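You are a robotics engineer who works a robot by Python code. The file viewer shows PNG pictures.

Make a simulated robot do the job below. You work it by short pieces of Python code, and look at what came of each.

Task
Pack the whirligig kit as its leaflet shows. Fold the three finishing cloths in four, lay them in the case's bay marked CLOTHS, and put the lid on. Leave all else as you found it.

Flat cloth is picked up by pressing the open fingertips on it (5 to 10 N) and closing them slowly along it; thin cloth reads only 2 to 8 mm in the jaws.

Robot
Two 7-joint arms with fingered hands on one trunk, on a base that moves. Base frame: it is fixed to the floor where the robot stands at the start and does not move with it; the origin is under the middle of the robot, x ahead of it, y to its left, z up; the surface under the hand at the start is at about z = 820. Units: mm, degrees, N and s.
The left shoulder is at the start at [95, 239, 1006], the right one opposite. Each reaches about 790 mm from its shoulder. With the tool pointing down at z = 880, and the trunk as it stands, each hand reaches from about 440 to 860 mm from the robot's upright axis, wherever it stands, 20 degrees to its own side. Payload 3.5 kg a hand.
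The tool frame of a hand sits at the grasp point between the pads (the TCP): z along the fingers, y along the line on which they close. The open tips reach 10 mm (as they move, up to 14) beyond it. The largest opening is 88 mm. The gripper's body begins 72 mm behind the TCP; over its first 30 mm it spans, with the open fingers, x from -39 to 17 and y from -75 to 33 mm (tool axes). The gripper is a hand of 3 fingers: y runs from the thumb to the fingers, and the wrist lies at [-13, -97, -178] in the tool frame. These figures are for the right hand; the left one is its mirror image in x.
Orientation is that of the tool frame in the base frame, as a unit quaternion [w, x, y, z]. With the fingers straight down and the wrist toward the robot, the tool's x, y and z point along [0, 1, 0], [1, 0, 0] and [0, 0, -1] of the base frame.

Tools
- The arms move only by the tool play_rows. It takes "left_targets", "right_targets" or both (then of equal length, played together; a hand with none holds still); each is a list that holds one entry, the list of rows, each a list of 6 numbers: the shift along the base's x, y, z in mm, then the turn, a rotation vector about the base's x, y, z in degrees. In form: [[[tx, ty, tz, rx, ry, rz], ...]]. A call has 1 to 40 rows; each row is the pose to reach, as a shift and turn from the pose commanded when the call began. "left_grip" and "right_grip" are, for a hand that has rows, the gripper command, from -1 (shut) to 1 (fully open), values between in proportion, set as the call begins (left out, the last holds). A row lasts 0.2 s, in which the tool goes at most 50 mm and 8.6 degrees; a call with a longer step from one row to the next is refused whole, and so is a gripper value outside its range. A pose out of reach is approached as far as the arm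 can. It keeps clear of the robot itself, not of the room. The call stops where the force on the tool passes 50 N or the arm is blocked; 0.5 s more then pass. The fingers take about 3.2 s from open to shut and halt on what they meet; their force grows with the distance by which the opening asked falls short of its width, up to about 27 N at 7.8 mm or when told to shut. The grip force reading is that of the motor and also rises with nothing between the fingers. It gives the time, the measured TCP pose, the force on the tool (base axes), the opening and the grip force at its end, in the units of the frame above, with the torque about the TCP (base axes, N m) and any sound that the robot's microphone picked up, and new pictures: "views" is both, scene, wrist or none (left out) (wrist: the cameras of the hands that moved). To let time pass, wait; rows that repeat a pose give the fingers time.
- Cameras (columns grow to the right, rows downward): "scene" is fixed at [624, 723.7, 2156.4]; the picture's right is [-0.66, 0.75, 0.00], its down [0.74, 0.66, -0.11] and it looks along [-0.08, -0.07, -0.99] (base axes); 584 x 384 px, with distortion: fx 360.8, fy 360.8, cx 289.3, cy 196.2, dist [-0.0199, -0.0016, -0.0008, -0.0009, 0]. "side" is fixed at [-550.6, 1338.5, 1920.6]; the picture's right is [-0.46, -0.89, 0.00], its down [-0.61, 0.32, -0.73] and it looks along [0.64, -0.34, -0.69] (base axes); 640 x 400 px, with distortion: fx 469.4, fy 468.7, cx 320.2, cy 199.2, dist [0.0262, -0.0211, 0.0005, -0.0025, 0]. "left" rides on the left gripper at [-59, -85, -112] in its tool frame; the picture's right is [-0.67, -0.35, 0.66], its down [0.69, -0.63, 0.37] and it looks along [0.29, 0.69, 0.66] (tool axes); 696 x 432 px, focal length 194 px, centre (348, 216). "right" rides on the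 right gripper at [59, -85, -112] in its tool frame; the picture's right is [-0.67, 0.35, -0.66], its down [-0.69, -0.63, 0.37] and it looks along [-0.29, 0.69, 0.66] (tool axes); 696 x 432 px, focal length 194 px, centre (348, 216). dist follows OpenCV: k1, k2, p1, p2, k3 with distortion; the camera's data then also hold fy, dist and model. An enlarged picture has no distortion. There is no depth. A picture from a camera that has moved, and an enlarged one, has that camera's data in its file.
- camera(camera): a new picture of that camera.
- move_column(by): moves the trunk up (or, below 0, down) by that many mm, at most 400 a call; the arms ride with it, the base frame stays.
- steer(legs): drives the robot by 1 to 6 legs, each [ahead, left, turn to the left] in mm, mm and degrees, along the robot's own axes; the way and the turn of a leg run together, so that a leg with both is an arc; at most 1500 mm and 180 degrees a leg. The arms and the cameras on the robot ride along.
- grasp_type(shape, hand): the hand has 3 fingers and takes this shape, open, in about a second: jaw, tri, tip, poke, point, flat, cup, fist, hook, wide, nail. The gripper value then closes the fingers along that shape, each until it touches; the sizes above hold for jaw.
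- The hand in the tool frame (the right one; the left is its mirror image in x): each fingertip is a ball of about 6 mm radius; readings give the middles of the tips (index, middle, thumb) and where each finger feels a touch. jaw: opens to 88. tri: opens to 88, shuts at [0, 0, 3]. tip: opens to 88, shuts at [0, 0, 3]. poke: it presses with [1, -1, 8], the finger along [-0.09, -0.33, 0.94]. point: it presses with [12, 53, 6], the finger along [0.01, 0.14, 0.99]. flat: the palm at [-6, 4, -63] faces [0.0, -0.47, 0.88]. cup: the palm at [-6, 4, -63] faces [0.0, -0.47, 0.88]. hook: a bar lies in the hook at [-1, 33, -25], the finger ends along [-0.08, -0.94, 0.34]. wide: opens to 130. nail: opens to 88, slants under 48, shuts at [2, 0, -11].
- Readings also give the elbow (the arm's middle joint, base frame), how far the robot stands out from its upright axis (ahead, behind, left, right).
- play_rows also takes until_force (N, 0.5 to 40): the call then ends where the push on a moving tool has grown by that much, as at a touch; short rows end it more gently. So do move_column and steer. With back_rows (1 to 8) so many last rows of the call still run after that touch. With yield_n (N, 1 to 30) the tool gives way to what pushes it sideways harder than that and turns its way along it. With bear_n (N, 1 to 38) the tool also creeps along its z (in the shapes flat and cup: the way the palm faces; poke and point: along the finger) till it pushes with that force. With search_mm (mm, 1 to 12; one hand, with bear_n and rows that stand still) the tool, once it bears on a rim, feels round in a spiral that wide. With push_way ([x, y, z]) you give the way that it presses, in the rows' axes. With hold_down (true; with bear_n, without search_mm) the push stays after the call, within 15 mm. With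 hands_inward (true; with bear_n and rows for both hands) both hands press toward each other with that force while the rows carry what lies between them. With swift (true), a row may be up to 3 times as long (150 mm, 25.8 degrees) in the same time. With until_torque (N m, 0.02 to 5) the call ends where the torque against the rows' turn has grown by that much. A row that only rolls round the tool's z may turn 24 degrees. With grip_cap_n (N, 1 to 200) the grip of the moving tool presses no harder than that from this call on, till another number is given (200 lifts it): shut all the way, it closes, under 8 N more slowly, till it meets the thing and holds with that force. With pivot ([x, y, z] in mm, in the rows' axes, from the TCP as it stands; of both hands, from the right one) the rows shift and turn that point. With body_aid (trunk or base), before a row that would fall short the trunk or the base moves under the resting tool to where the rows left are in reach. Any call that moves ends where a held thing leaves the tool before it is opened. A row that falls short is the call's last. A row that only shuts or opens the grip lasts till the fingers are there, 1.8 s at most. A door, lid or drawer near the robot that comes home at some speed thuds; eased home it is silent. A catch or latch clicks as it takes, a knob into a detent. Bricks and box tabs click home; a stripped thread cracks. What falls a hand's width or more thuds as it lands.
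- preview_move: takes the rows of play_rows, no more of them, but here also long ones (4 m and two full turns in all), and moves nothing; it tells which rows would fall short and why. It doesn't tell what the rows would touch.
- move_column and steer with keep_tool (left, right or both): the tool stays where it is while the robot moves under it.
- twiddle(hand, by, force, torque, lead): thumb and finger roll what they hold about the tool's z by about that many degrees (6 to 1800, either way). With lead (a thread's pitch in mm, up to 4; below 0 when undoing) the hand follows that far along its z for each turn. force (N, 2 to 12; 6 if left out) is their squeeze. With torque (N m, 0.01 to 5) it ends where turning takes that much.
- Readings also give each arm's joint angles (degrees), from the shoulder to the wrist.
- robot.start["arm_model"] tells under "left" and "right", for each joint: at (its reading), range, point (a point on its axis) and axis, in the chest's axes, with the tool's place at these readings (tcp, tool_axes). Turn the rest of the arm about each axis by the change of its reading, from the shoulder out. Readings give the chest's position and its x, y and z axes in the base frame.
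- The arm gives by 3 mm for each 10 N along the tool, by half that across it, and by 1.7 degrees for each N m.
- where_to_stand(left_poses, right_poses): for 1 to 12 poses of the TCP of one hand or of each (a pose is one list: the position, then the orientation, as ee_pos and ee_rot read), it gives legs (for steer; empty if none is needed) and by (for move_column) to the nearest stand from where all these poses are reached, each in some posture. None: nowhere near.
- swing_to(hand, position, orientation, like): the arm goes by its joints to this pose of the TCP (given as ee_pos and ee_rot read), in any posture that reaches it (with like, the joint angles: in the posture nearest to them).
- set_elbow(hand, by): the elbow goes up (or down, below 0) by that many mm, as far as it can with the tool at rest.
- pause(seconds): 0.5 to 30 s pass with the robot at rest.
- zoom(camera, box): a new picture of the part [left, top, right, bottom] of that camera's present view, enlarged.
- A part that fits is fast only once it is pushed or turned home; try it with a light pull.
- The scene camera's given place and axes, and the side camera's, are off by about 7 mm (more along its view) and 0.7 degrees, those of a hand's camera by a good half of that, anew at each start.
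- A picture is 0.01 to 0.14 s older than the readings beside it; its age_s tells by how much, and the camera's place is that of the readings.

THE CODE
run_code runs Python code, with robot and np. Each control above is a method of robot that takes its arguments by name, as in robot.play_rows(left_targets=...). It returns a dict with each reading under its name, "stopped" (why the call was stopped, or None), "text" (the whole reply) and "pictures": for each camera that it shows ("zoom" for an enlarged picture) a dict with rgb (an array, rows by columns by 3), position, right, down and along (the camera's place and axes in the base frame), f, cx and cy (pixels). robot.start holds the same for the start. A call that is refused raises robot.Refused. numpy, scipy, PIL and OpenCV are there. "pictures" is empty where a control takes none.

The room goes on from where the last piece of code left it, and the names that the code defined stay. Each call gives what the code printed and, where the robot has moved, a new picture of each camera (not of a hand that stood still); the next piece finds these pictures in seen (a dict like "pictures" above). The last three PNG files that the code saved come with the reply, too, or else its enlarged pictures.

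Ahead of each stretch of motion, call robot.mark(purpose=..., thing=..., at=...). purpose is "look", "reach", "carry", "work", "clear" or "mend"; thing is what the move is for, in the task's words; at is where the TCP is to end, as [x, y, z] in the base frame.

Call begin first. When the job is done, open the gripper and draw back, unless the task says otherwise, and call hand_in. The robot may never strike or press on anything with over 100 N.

Request:
begin()

```text
The code runs in /workdir/runs/start0.
time: 0.0
left_ee_pos: [205.0, 571.4, 949.3]
left_ee_rot: [0.001, 0.707, 0.707, -0.001]
left_force: [0.0, 0.0, 0.0]
left_ft_torque: [0.0, 0.0, 0.0]
left_grip_width: 87.4
left_grip_force: 0.0
left_shape: jaw
left_fingertips: [[-4.9, 48.8, 2.0], [9.4, 50.3, 2.8], [-0.3, -48.8, 0.7]]
left_joint angles: [-42.7, 50.3, 95.9, 114.8, 142.5, -112.3, 19.2]
left_elbow: [-95.0, 470.0, 956.0]
right_ee_pos: [466.0, 37.3, 987.6]
right_ee_rot: [-0.001, 0.707, 0.708, 0.001]
right_force: [0.0, 0.0, 0.0]
right_ft_torque: [0.0, 0.0, 0.0]
right_grip_width: 87.6
right_grip_force: 0.0
right_shape: jaw
right_fingertips: [[4.6, 48.5, 1.7], [-9.2, 50.4, 3.2], [-0.7, -49.6, 1.1]]
right_joint angles: [144.4, 43.0, -87.2, 112.5, -121.8, 99.5, -109.6]
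right_elbow: [365.0, -262.0, 1212.0]
trunk travel left (down, up): [-100.0, 355.0]
robot x, y, heading: [0.7, -1.9, -0.1]
stands out: [530.0, 250.0, 640.0, 320.0]
chest position: [70.6, 1.8, 1008.7]
chest axes: [[0.9452, -0.0006, -0.3265], [0.0, 1.0, -0.0018], [0.3265, 0.0017, 0.9452]]
at 0 s; pictures: scene, right, left, side
```

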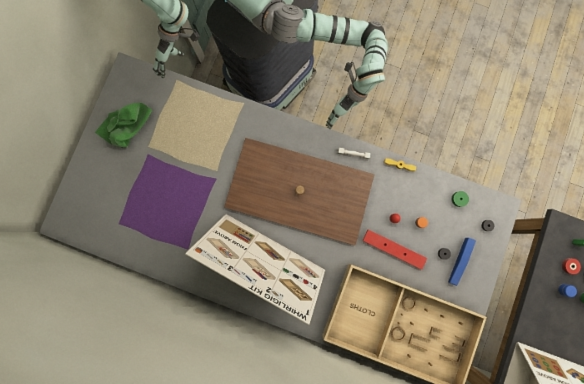

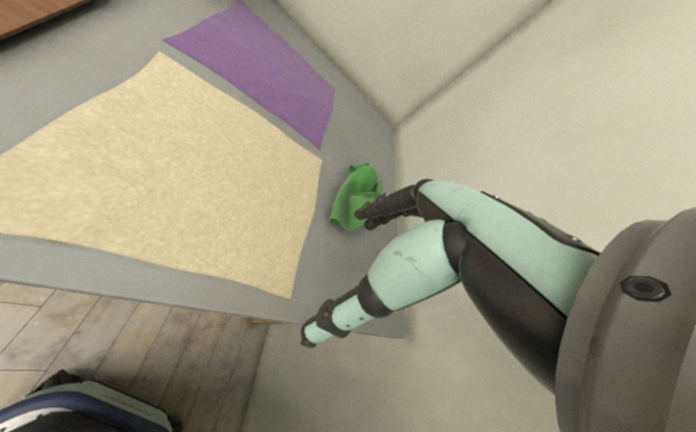

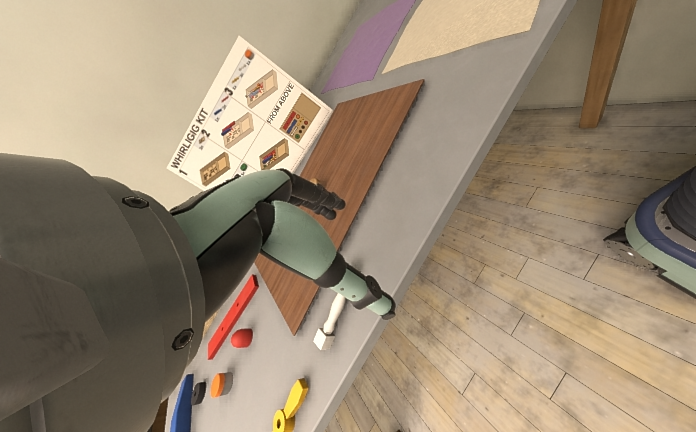

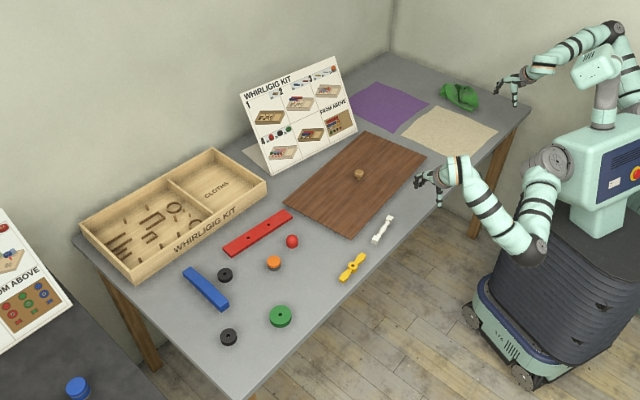

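```python
import numpy as np, cv2
from PIL import Image
print(robot.start.keys())
for k,v in robot.start['pictures'].items():
    print(k,{a:(b if a!='rgb' else b.shape) for a,b in v.items()})
def Z(cam,box,name=None):
    r=robot.zoom(camera=cam,box=box)
    p=r['pictures']['zoom']
    if name: Image.fromarray(p['rgb']).save(name)
    return p
p=Z('side',[235,50,365,180],'a.png')
print({a:(b if a!='rgb' else b.shape) for a,b in p.items()})
p=Z('scene',[180,205,330,330],'b.png')
p=Z('left',[160,30,340,200],'c.png')
```

```text
dict_keys(['stopped', 'text', 'time', 'left_ee_pos', 'left_ee_rot', 'left_force', 'left_ft_torque', 'left_grip_width', 'left_grip_force', 'left_shape', 'left_fingertips', 'left_joint angles', 'left_elbow', 'right_ee_pos', 'right_ee_rot', 'right_force', 'right_ft_torque', 'right_grip_width', 'right_grip_force', 'right_shape', 'right_fingertips', 'right_joint angles', 'right_elbow', 'trunk travel left (down, up)', 'robot x, y, heading', 'stands out', 'chest position', 'chest axes', 'pictures', 'arm_model'])
scene {'position': array([ 624. ,  723.7, 2156.4]), 'right': array([-0.662 ,  0.7495,  0.    ]), 'down': array([ 0.7449,  0.6579, -0.1105]), 'along': array([-0.0829, -0.0732, -0.9939]), 'f': 360.8, 'cx': 289.3, 'cy': 196.2, 'fy': 360.8, 'dist': array([-0.0199, -0.0016, -0.0008, -0.0009,  0.    ]), 'model': 'radial', 'age_s': 0.035, 'rgb': (384, 584, 3)}
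right {'position': array([ 381.6,   95.8, 1099.9]), 'right': array([ 0.3492, -0.669 ,  0.6561]), 'down': array([-0.6284, -0.6866, -0.3657]), 'along': array([ 0.6951, -0.2846, -0.6602]), 'f': 194.4, 'cx': 348.0, 'cy': 216.0, 'age_s': 0.034, 'rgb': (432, 696, 3)}
left {'position': array([ 120.5,  512.2, 1062. ]), 'right': array([-0.3481, -0.6721, -0.6536]), 'down': array([-0.6301,  0.684 , -0.3679]), 'along': array([ 0.6942,  0.2838, -0.6616]), 'f': 194.4, 'cx': 348.0, 'cy': 216.0, 'age_s': 0.044, 'rgb': (432, 696, 3)}
side {'position': array([-550.6, 1338.5, 1920.6]), 'right': array([-0.4622, -0.8867,  0.    ]), 'down': array([-0.6087,  0.3173, -0.7271]), 'along': array([ 0.6448, -0.3361, -0.6865]), 'f': 469.4, 'cx': 320.2, 'cy': 199.2, 'fy': 468.7, 'dist': array([ 0.0262, -0.0211,  0.0005, -0.0025,  0.    ]), 'model': 'radial', 'age_s': 0.041, 'rgb': (400, 640, 3)}
{'position': array([-550.6, 1338.5, 1920.6]), 'right': array([-0.4622, -0.8867,  0.    ]), 'down': array([-0.6087,  0.3173, -0.7271]), 'along': array([ 0.6448, -0.3361, -0.6865]), 'f': 1433.0, 'cx': 381.2, 'cy': 455.3, 'age_s': 0.041, 'rgb': (397, 640, 3)}
at 0 s; pictures: a.png, b.png, c.png
```

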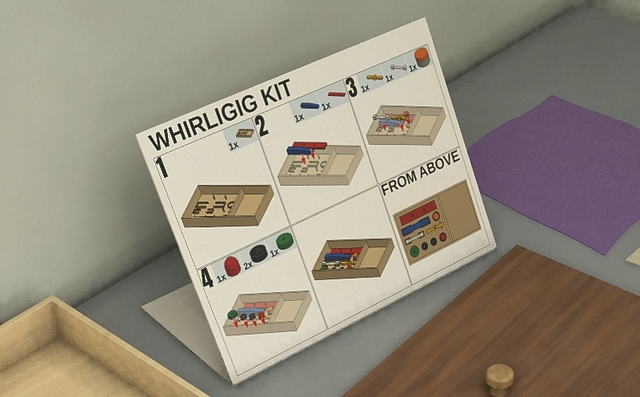

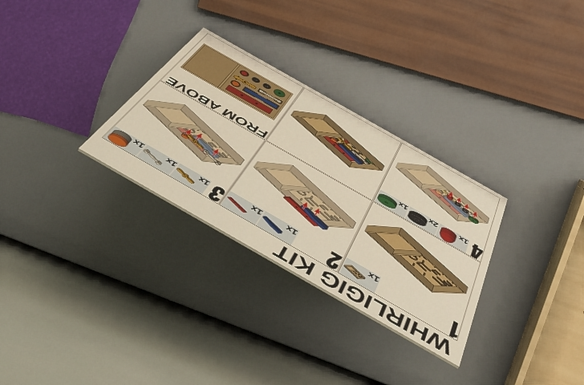

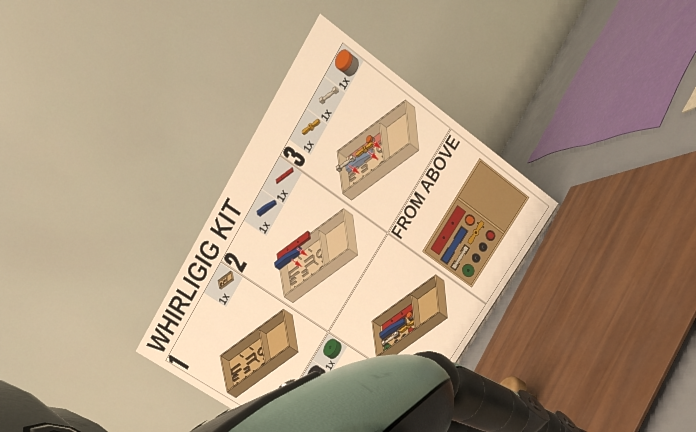

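```python
p=Z('side',[310,100,364,145],'a.png')
p=Z('side',[280,60,346,110],'b.png')
p=Z('side',[245,120,335,172],'c.png')
```

```text
at 0 s; pictures: a.png, b.png, c.png
```

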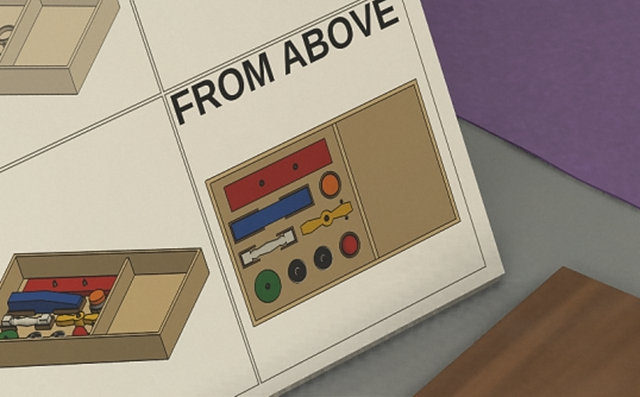

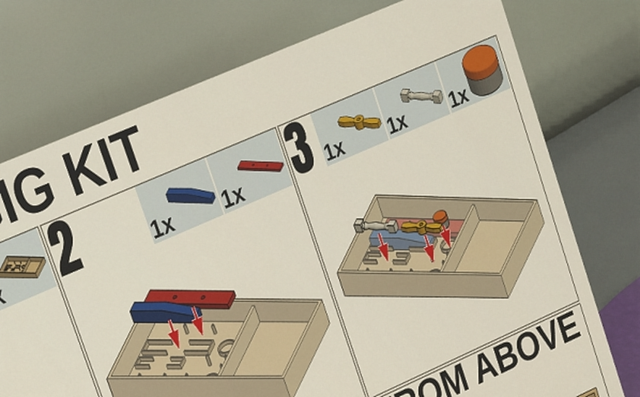

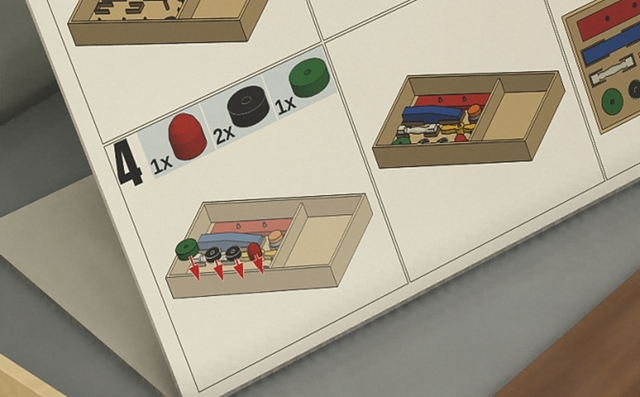

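```python
p=Z('scene',[320,260,495,384],'a.png')
p=Z('scene',[330,135,510,290],'b.png')
p=Z('side',[75,140,275,290],'c.png')
```

```text
at 0 s; pictures: a.png, b.png, c.png
```

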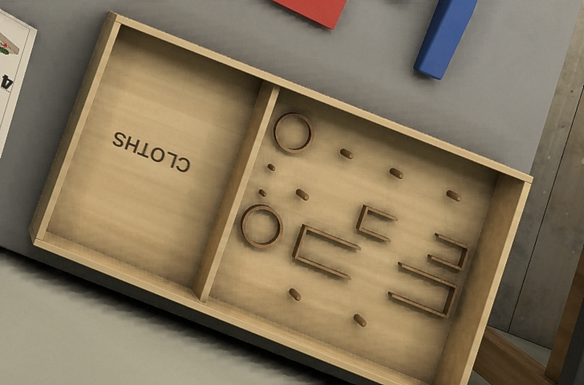

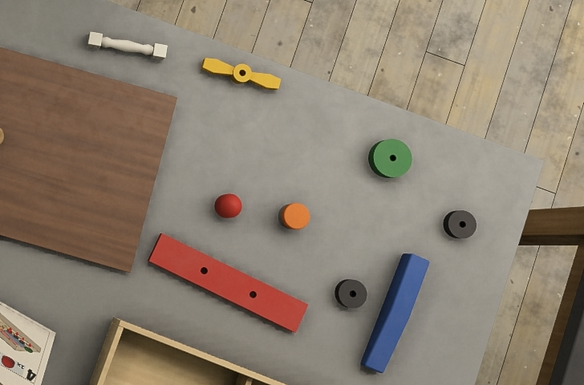

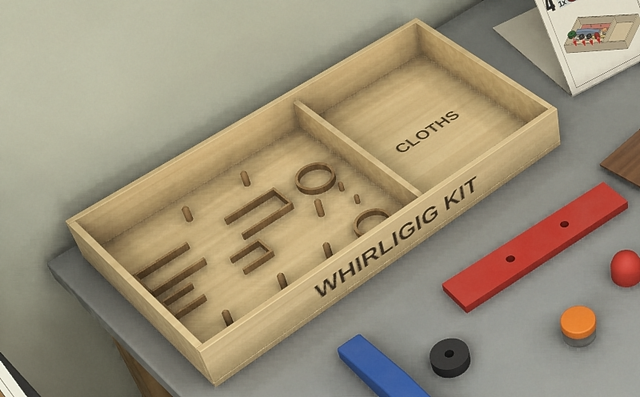

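```python
def ray(p,u,v):
    x=(u-p['cx'])/p['f']; y=(v-p['cy'])/p.get('fy',p['f'])
    if 'dist' in p and p['dist'] is not None:
        K=np.array([[p['f'],0,p['cx']],[0,p.get('fy',p['f']),p['cy']],[0,0,1]])
        x,y=cv2.undistortPoints(np.array([[[u,v]]],float),K,np.array(p['dist'],float))[0,0]
    d=x*np.array(p['right'])+y*np.array(p['down'])+np.array(p['along'])
    return np.array(p['position'],float),d/np.linalg.norm(d)
def hit(p,u,v,z):
    o,d=ray(p,u,v); return o+d*(z-o[2])/d[2]
def proj(p,X):
    X=np.array(X,float)-np.array(p['position'])
    zc=X@np.array(p['along']); x=X@np.array(p['right'])/zc; y=X@np.array(p['down'])/zc
    if 'dist' in p and p['dist'] is not None:
        k1,k2,p1,p2,k3=p['dist']; r2=x*x+y*y; g=1+k1*r2+k2*r2**2+k3*r2**3
        x,y=x*g+2*p1*x*y+p2*(r2+2*x*x), y*g+p1*(r2+2*y*y)+2*p2*x*y
    return np.stack([p['cx']+p['f']*x,p['cy']+p.get('fy',p['f'])*y],-1)
def tri(*obs):
    A=np.zeros((3,3));b=np.zeros(3);rs=[]
    for p,u,v in obs:
        o,d=ray(p,u,v);M=np.eye(3)-np.outer(d,d);A+=M;b+=M@o;rs.append((o,M))
    X=np.linalg.solve(A,b)
    return X,[round(float(np.linalg.norm(M@(X-o))),1) for o,M in rs]
np.set_printoptions(precision=1,suppress=True,linewidth=160)
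def up(p,s=2):
    return cv2.resize(p['rgb'],None,fx=s,fy=s,interpolation=cv2.INTER_CUBIC)
p=Z('side',[318,108,360,140]); Image.fromarray(up(p)).save('a.png')
p=Z('left',[265,80,312,148]); Image.fromarray(up(p)).save('b.png')
p=Z('scene',[215,212,258,248]); Image.fromarray(up(p)[::-1,::-1]).save('c.png')
```

```text
at 0 s; pictures: a.png, b.png, c.png
```

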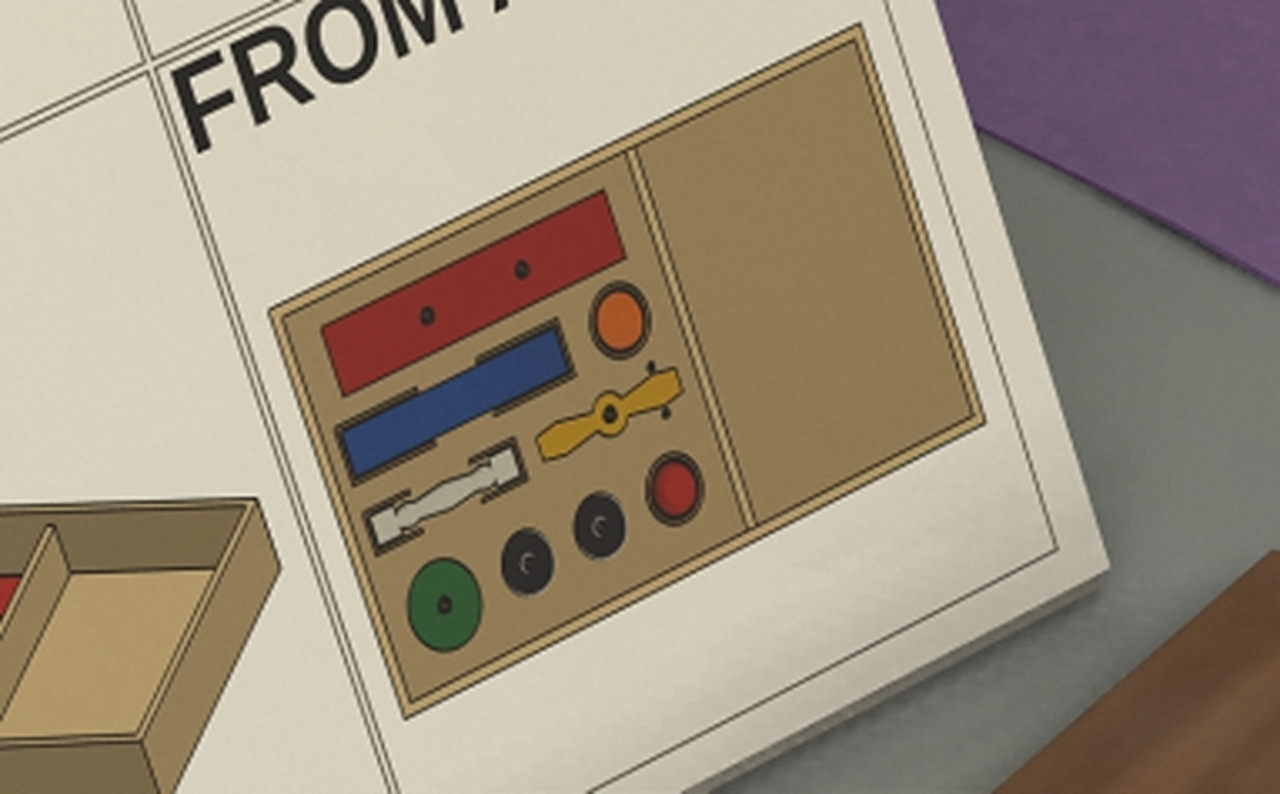

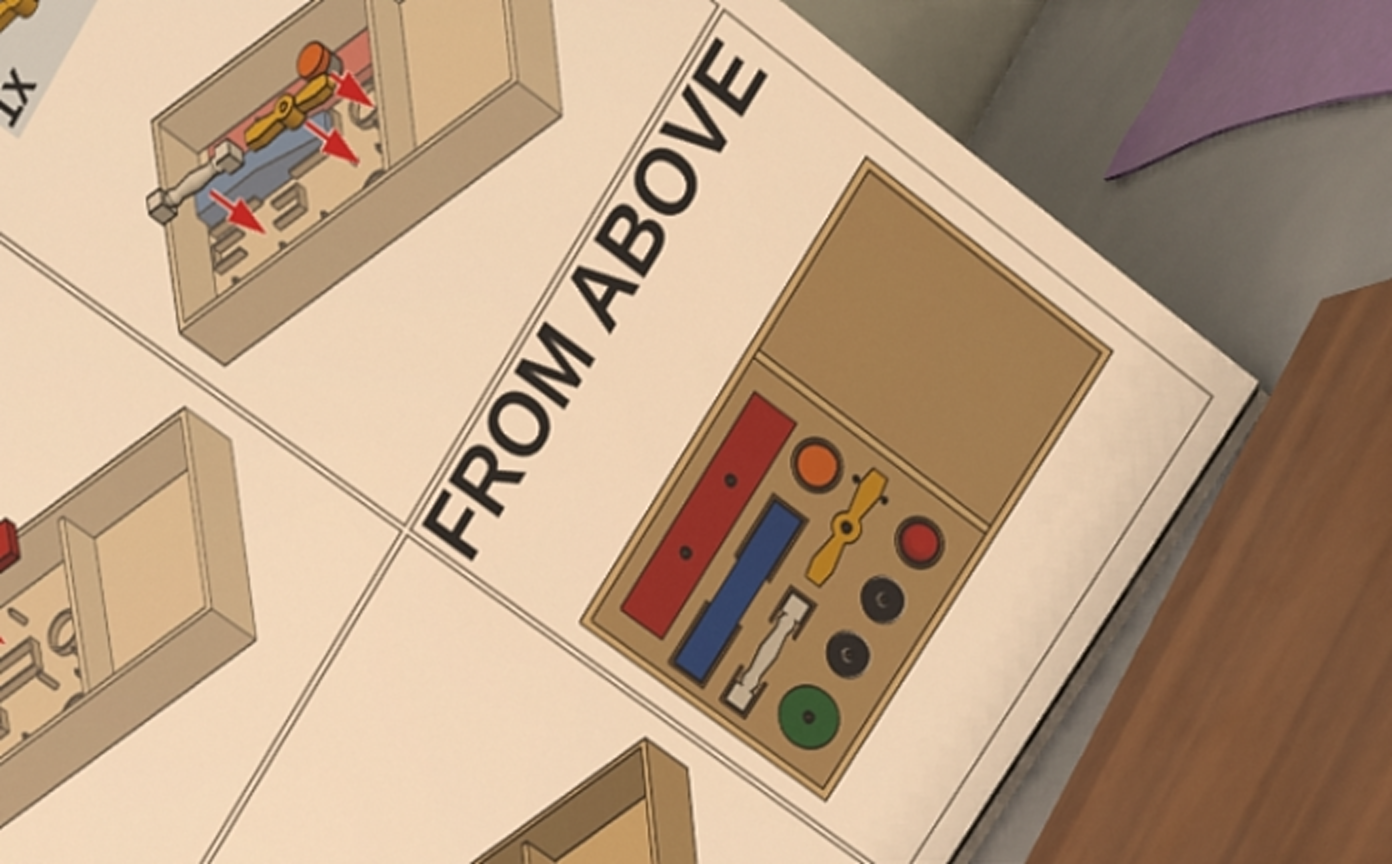

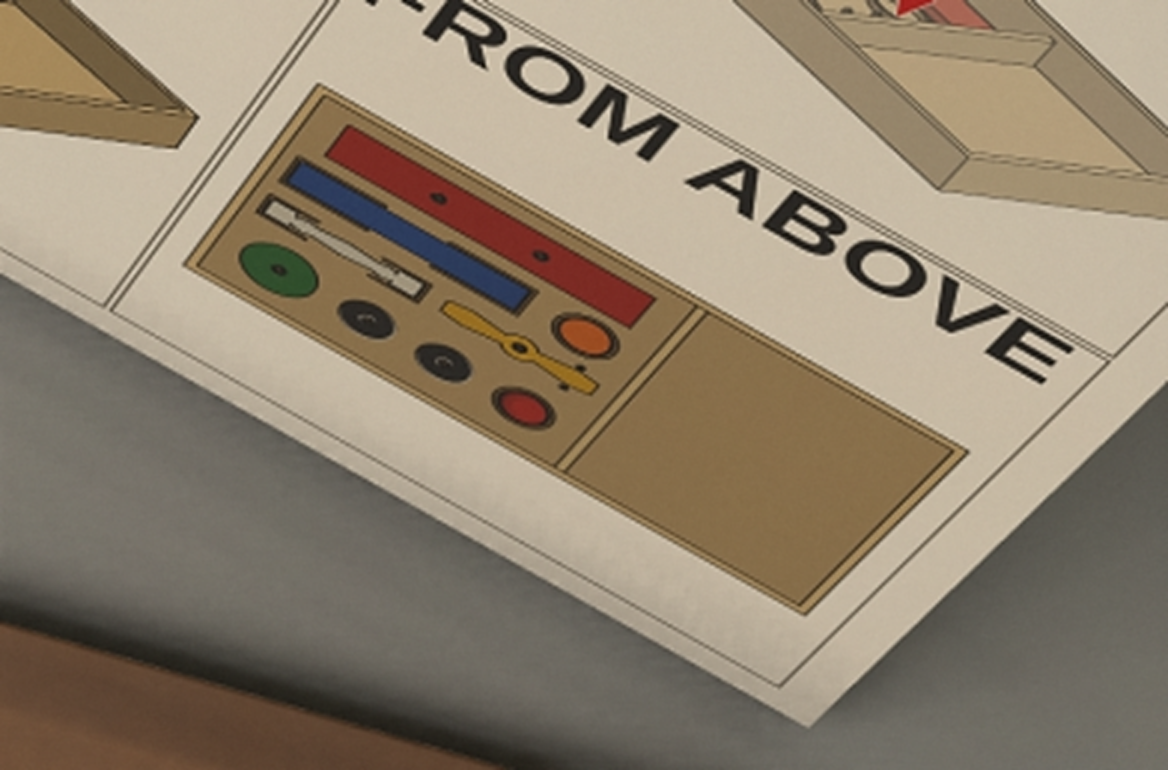

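```python
p=Z('side',[280,82,320,116]); Image.fromarray(up(p)).save('a.png')
p=Z('left',[215,72,262,152]); Image.fromarray(np.rot90(up(p),-1).copy()).save('b.png')
p=Z('side',[172,255,252,320]); Image.fromarray(up(p)).save('c.png')
```

```text
at 0 s; pictures: a.png, b.png, c.png
```

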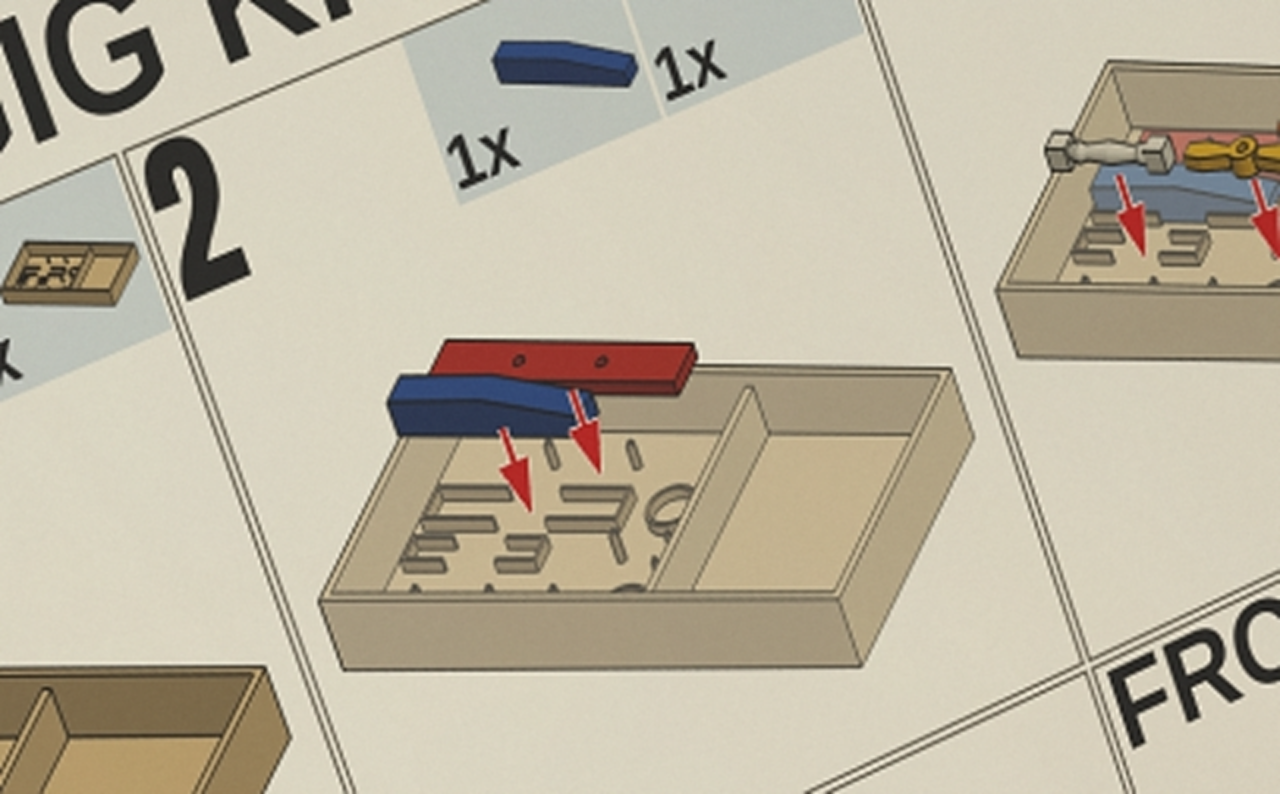

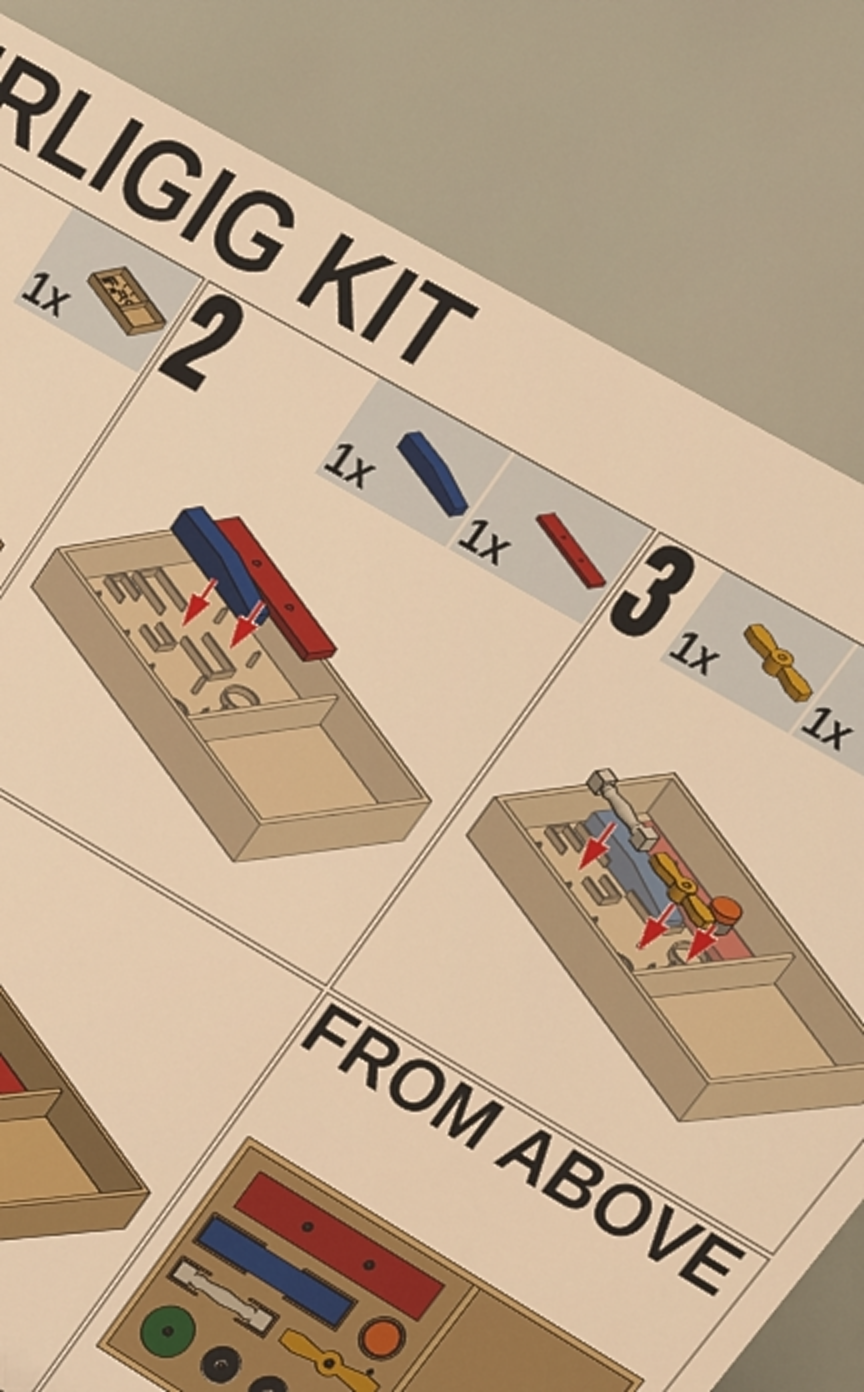

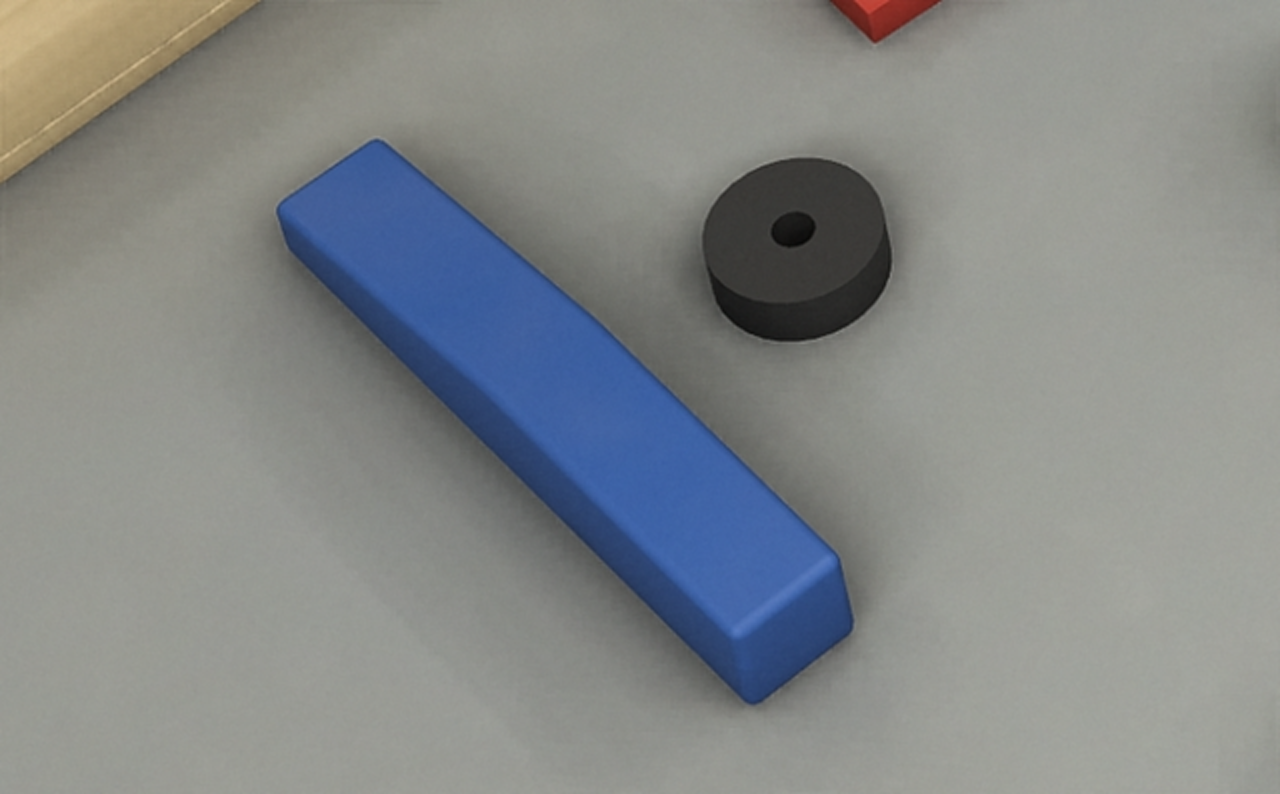

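```python
S0=robot.start['pictures']['scene']; D0=robot.start['pictures']['side']
for n,(u,v) in dict(t1=(118,52),t2=(516,195),t3=(39,232),case1=(353,264),case2=(486,315),case3=(323,340),lid1=(246,138),lid2=(374,174),lid3=(357,243),lid4=(224,210),knob=(300,189),
   beige1=(177,80),beige2=(244,103),beige3=(216,175),beige4=(148,147),pur1=(148,154),pur2=(215,178),pur3=(189,248),pur4=(119,223),green=(124,123),
   spindle=(354,153),prop=(400,164),gw=(460,199),bw1=(488,225),bw2=(444,253),knobr=(395,218),jar=(422,222),board=(394,248),blue=(462,261)).items():
    print(n,hit(S0,u,v,820))
print(robot.start['arm_model'])
```

```text
t1 [ 530.8 -255.3  820. ]
t2 [ -55.7 1262.4  820. ]
t3 [1229.4   16.9  820. ]
case1 [545.3 965.2 820. ]
case2 [ 365.1 1448.4  820. ]
case3 [ 821.1 1059.2  820. ]
lid1 [454.7 355.  820. ]
lid2 [238.9 808.4 820. ]
lid3 [477.5 926.8 820. ]
lid4 [711.7 477.8 820. ]
knob [465.8 637.3 820. ]
beige1 [461.   -0.8 820. ]
beige2 [357.8 256.6 820. ]
beige3 [634.6 366.2 820. ]
beige4 [726.7  99.4 820. ]
pur1 [746.2 118.3 820. ]
pur2 [645.5 371.1 820. ]
pur3 [900. 476. 820.]
pur4 [1005.9  218.3  820. ]
green [720.1 -35.2 820. ]
spindle [227.4 699.9 820. ]
prop [144.4 857.6 820. ]
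gw [  97.4 1111.6  820. ]
bw1 [ 103.8 1251.4  820. ]
bw2 [ 293.2 1191.8  820. ]
knobr [313.9 973.3 820. ]
jar [ 258.8 1058.3  820. ]
board [ 401.3 1041.   820. ]
blue [ 271.8 1260.4  820. ]
{'left': {'at': [-42.72, 50.28, 95.93, 114.83, 142.46, -112.26, 19.16], 'range': [[-66.0, 170.0], [-23.0, 147.0], [-147.0, 147.0], [2.0, 144.0], [-164.0, 164.0], [-164.0, 164.0], [-172.0, 172.0]], 'point': [[36.9, 171.2, 0.8], [23.3, 237.1, 5.9], [-27.9, 300.6, -32.7], [-139.2, 468.0, -102.6], [-104.7, 521.8, -31.1], [-7.1, 580.2, 126.6], [38.6, 580.3, 96.0]], 'axis': [[0.0013, -0.9548, -0.2971], [0.7363, 0.202, -0.6458], [0.5676, -0.7039, 0.4271], [0.7704, 0.2712, -0.577], [-0.5018, -0.3003, -0.8112], [-0.5725, -0.8189, 0.0407], [-0.8308, -0.0023, 0.5566]], 'slides': [False, False, False, False, False, False, False], 'tcp': [142.8, 568.0, -9.6], 'tool_axes': [[-0.0014, 1.0, 0.002], [0.9445, 0.0007, 0.3285], [0.3285, 0.0023, -0.9445]]}, 'right': {'at': [144.43, 43.0, -87.24, 112.46, -121.8, 99.49, -109.61], 'range': [[-66.0, 170.0], [-23.0, 147.0], [-147.0, 147.0], [2.0, 144.0], [-164.0, 164.0], [-164.0, 164.0], [-172.0, 172.0]], 'point': [[37.1, -174.8, 0.2], [48.6, -231.5, 34.7], [95.7, -249.7, 109.6], [211.8, -263.9, 287.3], [227.9, -169.4, 290.1], [227.4, 20.1, 246.7], [273.1, 20.4, 216.1]], 'axis': [[-0.0002, -0.9558, 0.2939], [0.815, -0.1705, -0.5538], [0.5216, -0.2007, 0.8293], [-0.8262, 0.1238, 0.5496], [-0.0025, 0.9747, -0.2234], [-0.0389, 0.2942, -0.955], [0.831, 0.0045, -0.5563]], 'slides': [False, False, False, False, False, False, False], 'tcp': [377.3, 33.8, 110.7], 'tool_axes': [[-0.0028, 1.0, 0.0039], [0.9444, 0.0014, 0.3289], [0.3289, 0.0046, -0.9444]]}}
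at 0 s; pictures: none, as the robot has not moved
```

```python
from scipy.spatial.transform import Rotation as Rot
from scipy.optimize import least_squares
TH=np.radians(21.1)
EA=np.array([np.cos(TH),np.sin(TH),0]); EB=np.array([-np.sin(TH),np.cos(TH),0]); EZ=np.array([0,0,1.])
def W(a,b,z): return np.multiply.outer(a,EA)+np.multiply.outer(b,EB)+np.multiply.outer(z,EZ)
def T(X): X=np.array(X,float); return np.stack([X@EA,X@EB,X[...,2]],-1)
CORR={c:np.zeros(6) for c in ['scene','side','left','right']}   # camera-frame rotvec (deg), shift (mm)
def fix(p,corr=None):
    c=CORR[p['cam']] if corr is None else corr
    M=np.stack([p['right'],p['down'],p['along']],1).astype(float)
    U,_,Vt=np.linalg.svd(M); M=U@Vt
    M2=M@Rot.from_rotvec(np.radians(c[:3])).as_matrix()
    q=dict(p); q['position']=np.array(p['position'])+M@c[3:6]; q['right'],q['down'],q['along']=M2.T
    return q
def Z(cam,box,name=None,n=1):
    acc=0
    for i in range(n):
        p=robot.zoom(camera=cam,box=[int(round(x)) for x in box])['pictures']['zoom']; acc=acc+p['rgb'].astype(np.float32)
    p=dict(p); p['rgb']=(acc/n).round().astype(np.uint8); p['cam']=cam
    if name: Image.fromarray(p['rgb']).save(name)
    return p
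def C(cam):
    p=dict(robot.camera(camera=cam)['pictures'][cam]); p['cam']=cam; return p
def tiles(cam,pts,zoom=6):
    p=C(cam); H,Wd=p['rgb'].shape[:2]
    pts=np.array(pts,float); pts=pts[(pts-p['position'])@p['along']>15]
    uv=proj(fix(p),pts); uv=uv[(uv[:,0]>0)&(uv[:,0]<Wd)&(uv[:,1]>0)&(uv[:,1]<H)]
    if len(uv)==0: return []
    u0,v0=np.maximum(uv.min(0)-3,0); u1,v1=np.minimum(uv.max(0)+3,[Wd,H])
    w=Wd/zoom; h=H/zoom; out=[]
    nu=max(1,int(np.ceil((u1-u0-6)/(w-6)))); nv=max(1,int(np.ceil((v1-v0-6)/(h-6))))
    us=np.linspace(u0,u1-w,nu) if nu>1 else [(u0+u1-w)/2]; vs=np.linspace(v0,v1-h,nv) if nv>1 else [(v0+v1-h)/2]
    for u in us:
        for v in vs:
            u=np.clip(u,0,Wd-w); v=np.clip(v,0,H-h)
            if ((uv[:,0]>u)&(uv[:,0]<u+w)&(uv[:,1]>v)&(uv[:,1]<v+h)).any(): out.append(Z(cam,[u,v,u+w,v+h]))
    return out
def region(a0,a1,b0,b1,z,n=25):
    A,B=np.meshgrid(np.linspace(a0,a1,n),np.linspace(b0,b1,n)); return W(A.ravel(),B.ravel(),np.full(A.size,float(z)))
def sample(ps,X):
    sh=X.shape[:-1]; out=np.zeros(sh+(3,),np.float32); best=np.zeros(sh)
    for p in ps:
        q=fix(p); uv=proj(q,X); H,Wd=p['rgb'].shape[:2]
        m=np.minimum(np.minimum(uv[...,0],Wd-1-uv[...,0]),np.minimum(uv[...,1],H-1-uv[...,1]))
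        m=np.where((X-q['position'])@q['along']>5,m,-1)
        im=cv2.remap(p['rgb'],uv[...,0].astype(np.float32),uv[...,1].astype(np.float32),cv2.INTER_CUBIC)
        k=m>best; out[k]=im[k]; best[k]=m[k]
    return out.astype(np.uint8)
def ortho(ps,a0,a1,b0,b1,z,s=2,grid=50,name=None):
    # picture: up = +a, left = +b
    A,B=np.meshgrid(a1-np.arange(int((a1-a0)*s))/s,b1-np.arange(int((b1-b0)*s))/s,indexing='ij')
    im=sample(ps,W(A,B,np.full(A.shape,float(z)))).copy()
    if grid:
        ov=im.copy()
        for a in np.arange(np.ceil(a0/grid)*grid,a1,grid):
            y=int(round((a1-a)*s)); cv2.line(ov,(0,y),(im.shape[1],y),(0,255,255),1)
        for b in np.arange(np.ceil(b0/grid)*grid,b1+.1,grid):
            x=int(round((b1-b)*s)); cv2.line(ov,(x,0),(x,im.shape[0]),(0,255,255),1)
        im=cv2.addWeighted(ov,.3,im,.7,0)
        for a in np.arange(np.ceil(a0/grid)*grid,a1,grid): cv2.putText(im,'%d'%a,(2,int((a1-a)*s)-2),0,.4,(255,255,0),1)
        for b in np.arange(np.ceil(b0/grid)*grid,b1+.1,grid): cv2.putText(im,'%d'%b,(int((b1-b)*s)+2,11),0,.4,(255,255,0),1)
    if name: Image.fromarray(im).save(name)
    return im
SC0=tiles('scene',np.vstack([region(380,1200,-480,1260,820,40),region(380,1200,-480,1260,900,40)]))
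SD0=tiles('side',np.vstack([region(380,1200,-480,1260,820,40),region(380,1200,-480,1260,900,40)]))
print(len(SC0),len(SD0))
ortho(SC0,350,1220,-500,1280,820,0.85,100,'a.png');ortho(SD0,350,1220,-500,1280,820,0.85,100,'b.png');
```

```text
36 29
at 0 s; pictures: a.png, b.png
```

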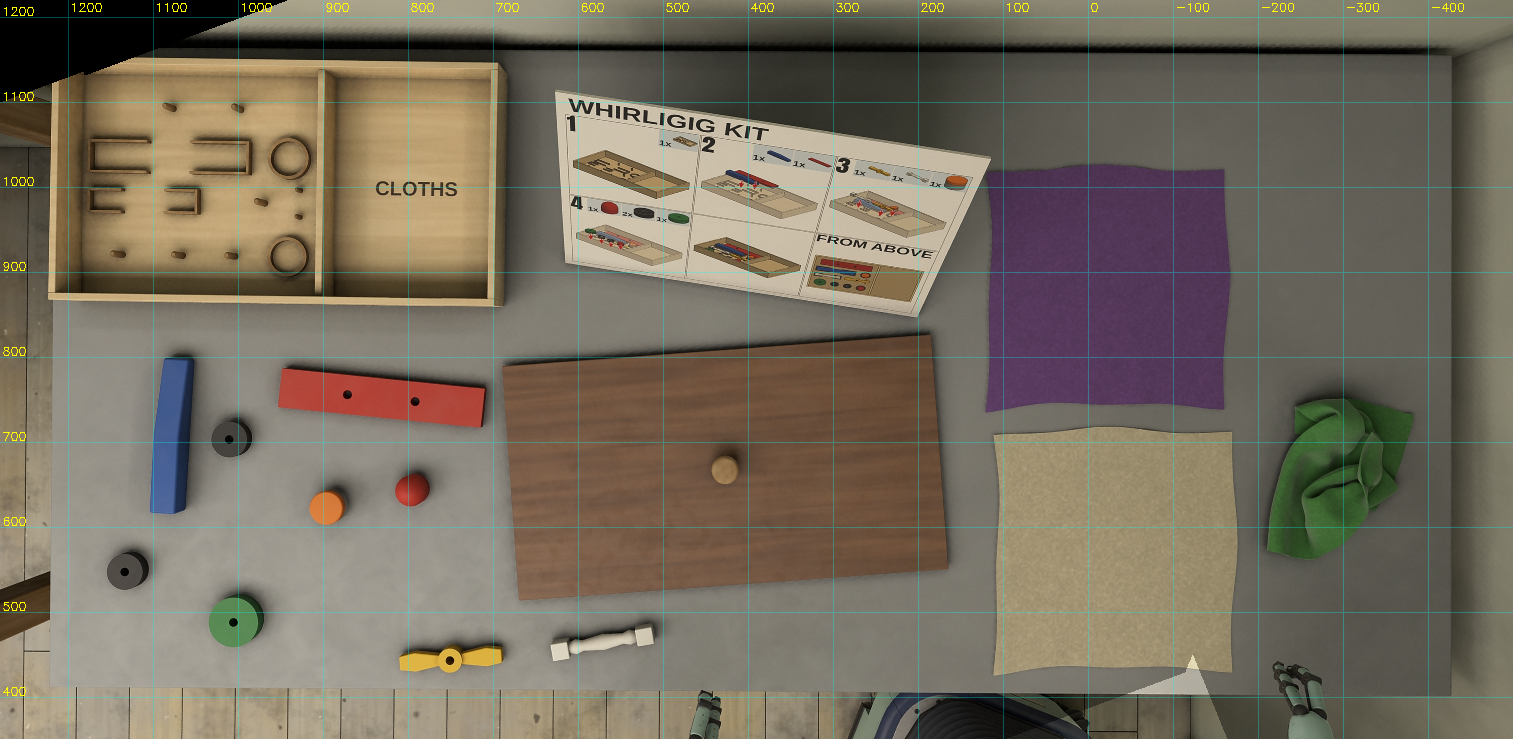

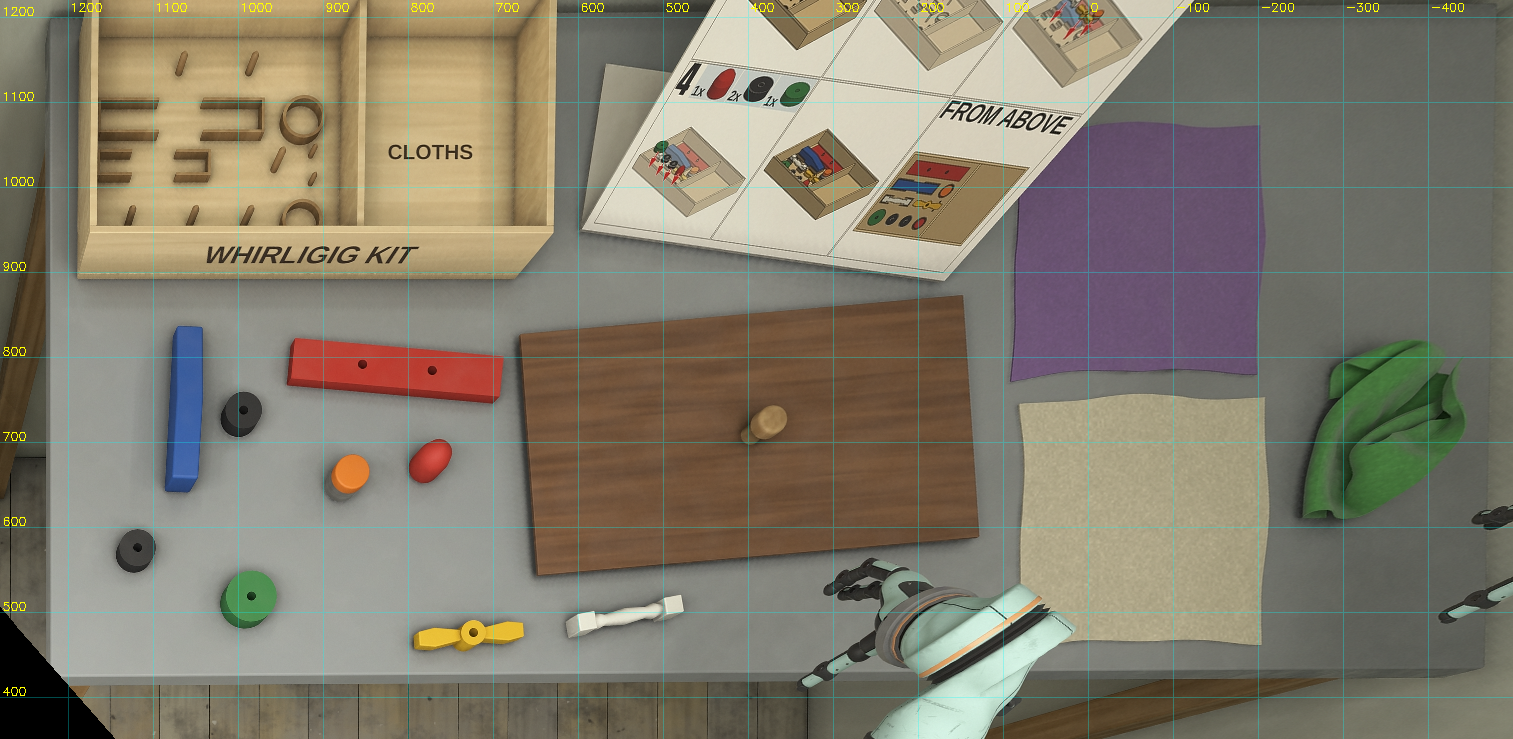

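```python
L0=tiles('left',region(380,1200,-480,1260,820,60),4)
R0=tiles('right',region(380,1200,-480,1260,820,60),4)
print(len(L0),len(R0))
ortho(L0,350,1220,-500,1280,820,0.85,100,'a.png');ortho(R0,350,1220,-500,1280,820,0.85,100,'b.png');
```

```text
14 12
at 0 s; pictures: a.png, b.png
```

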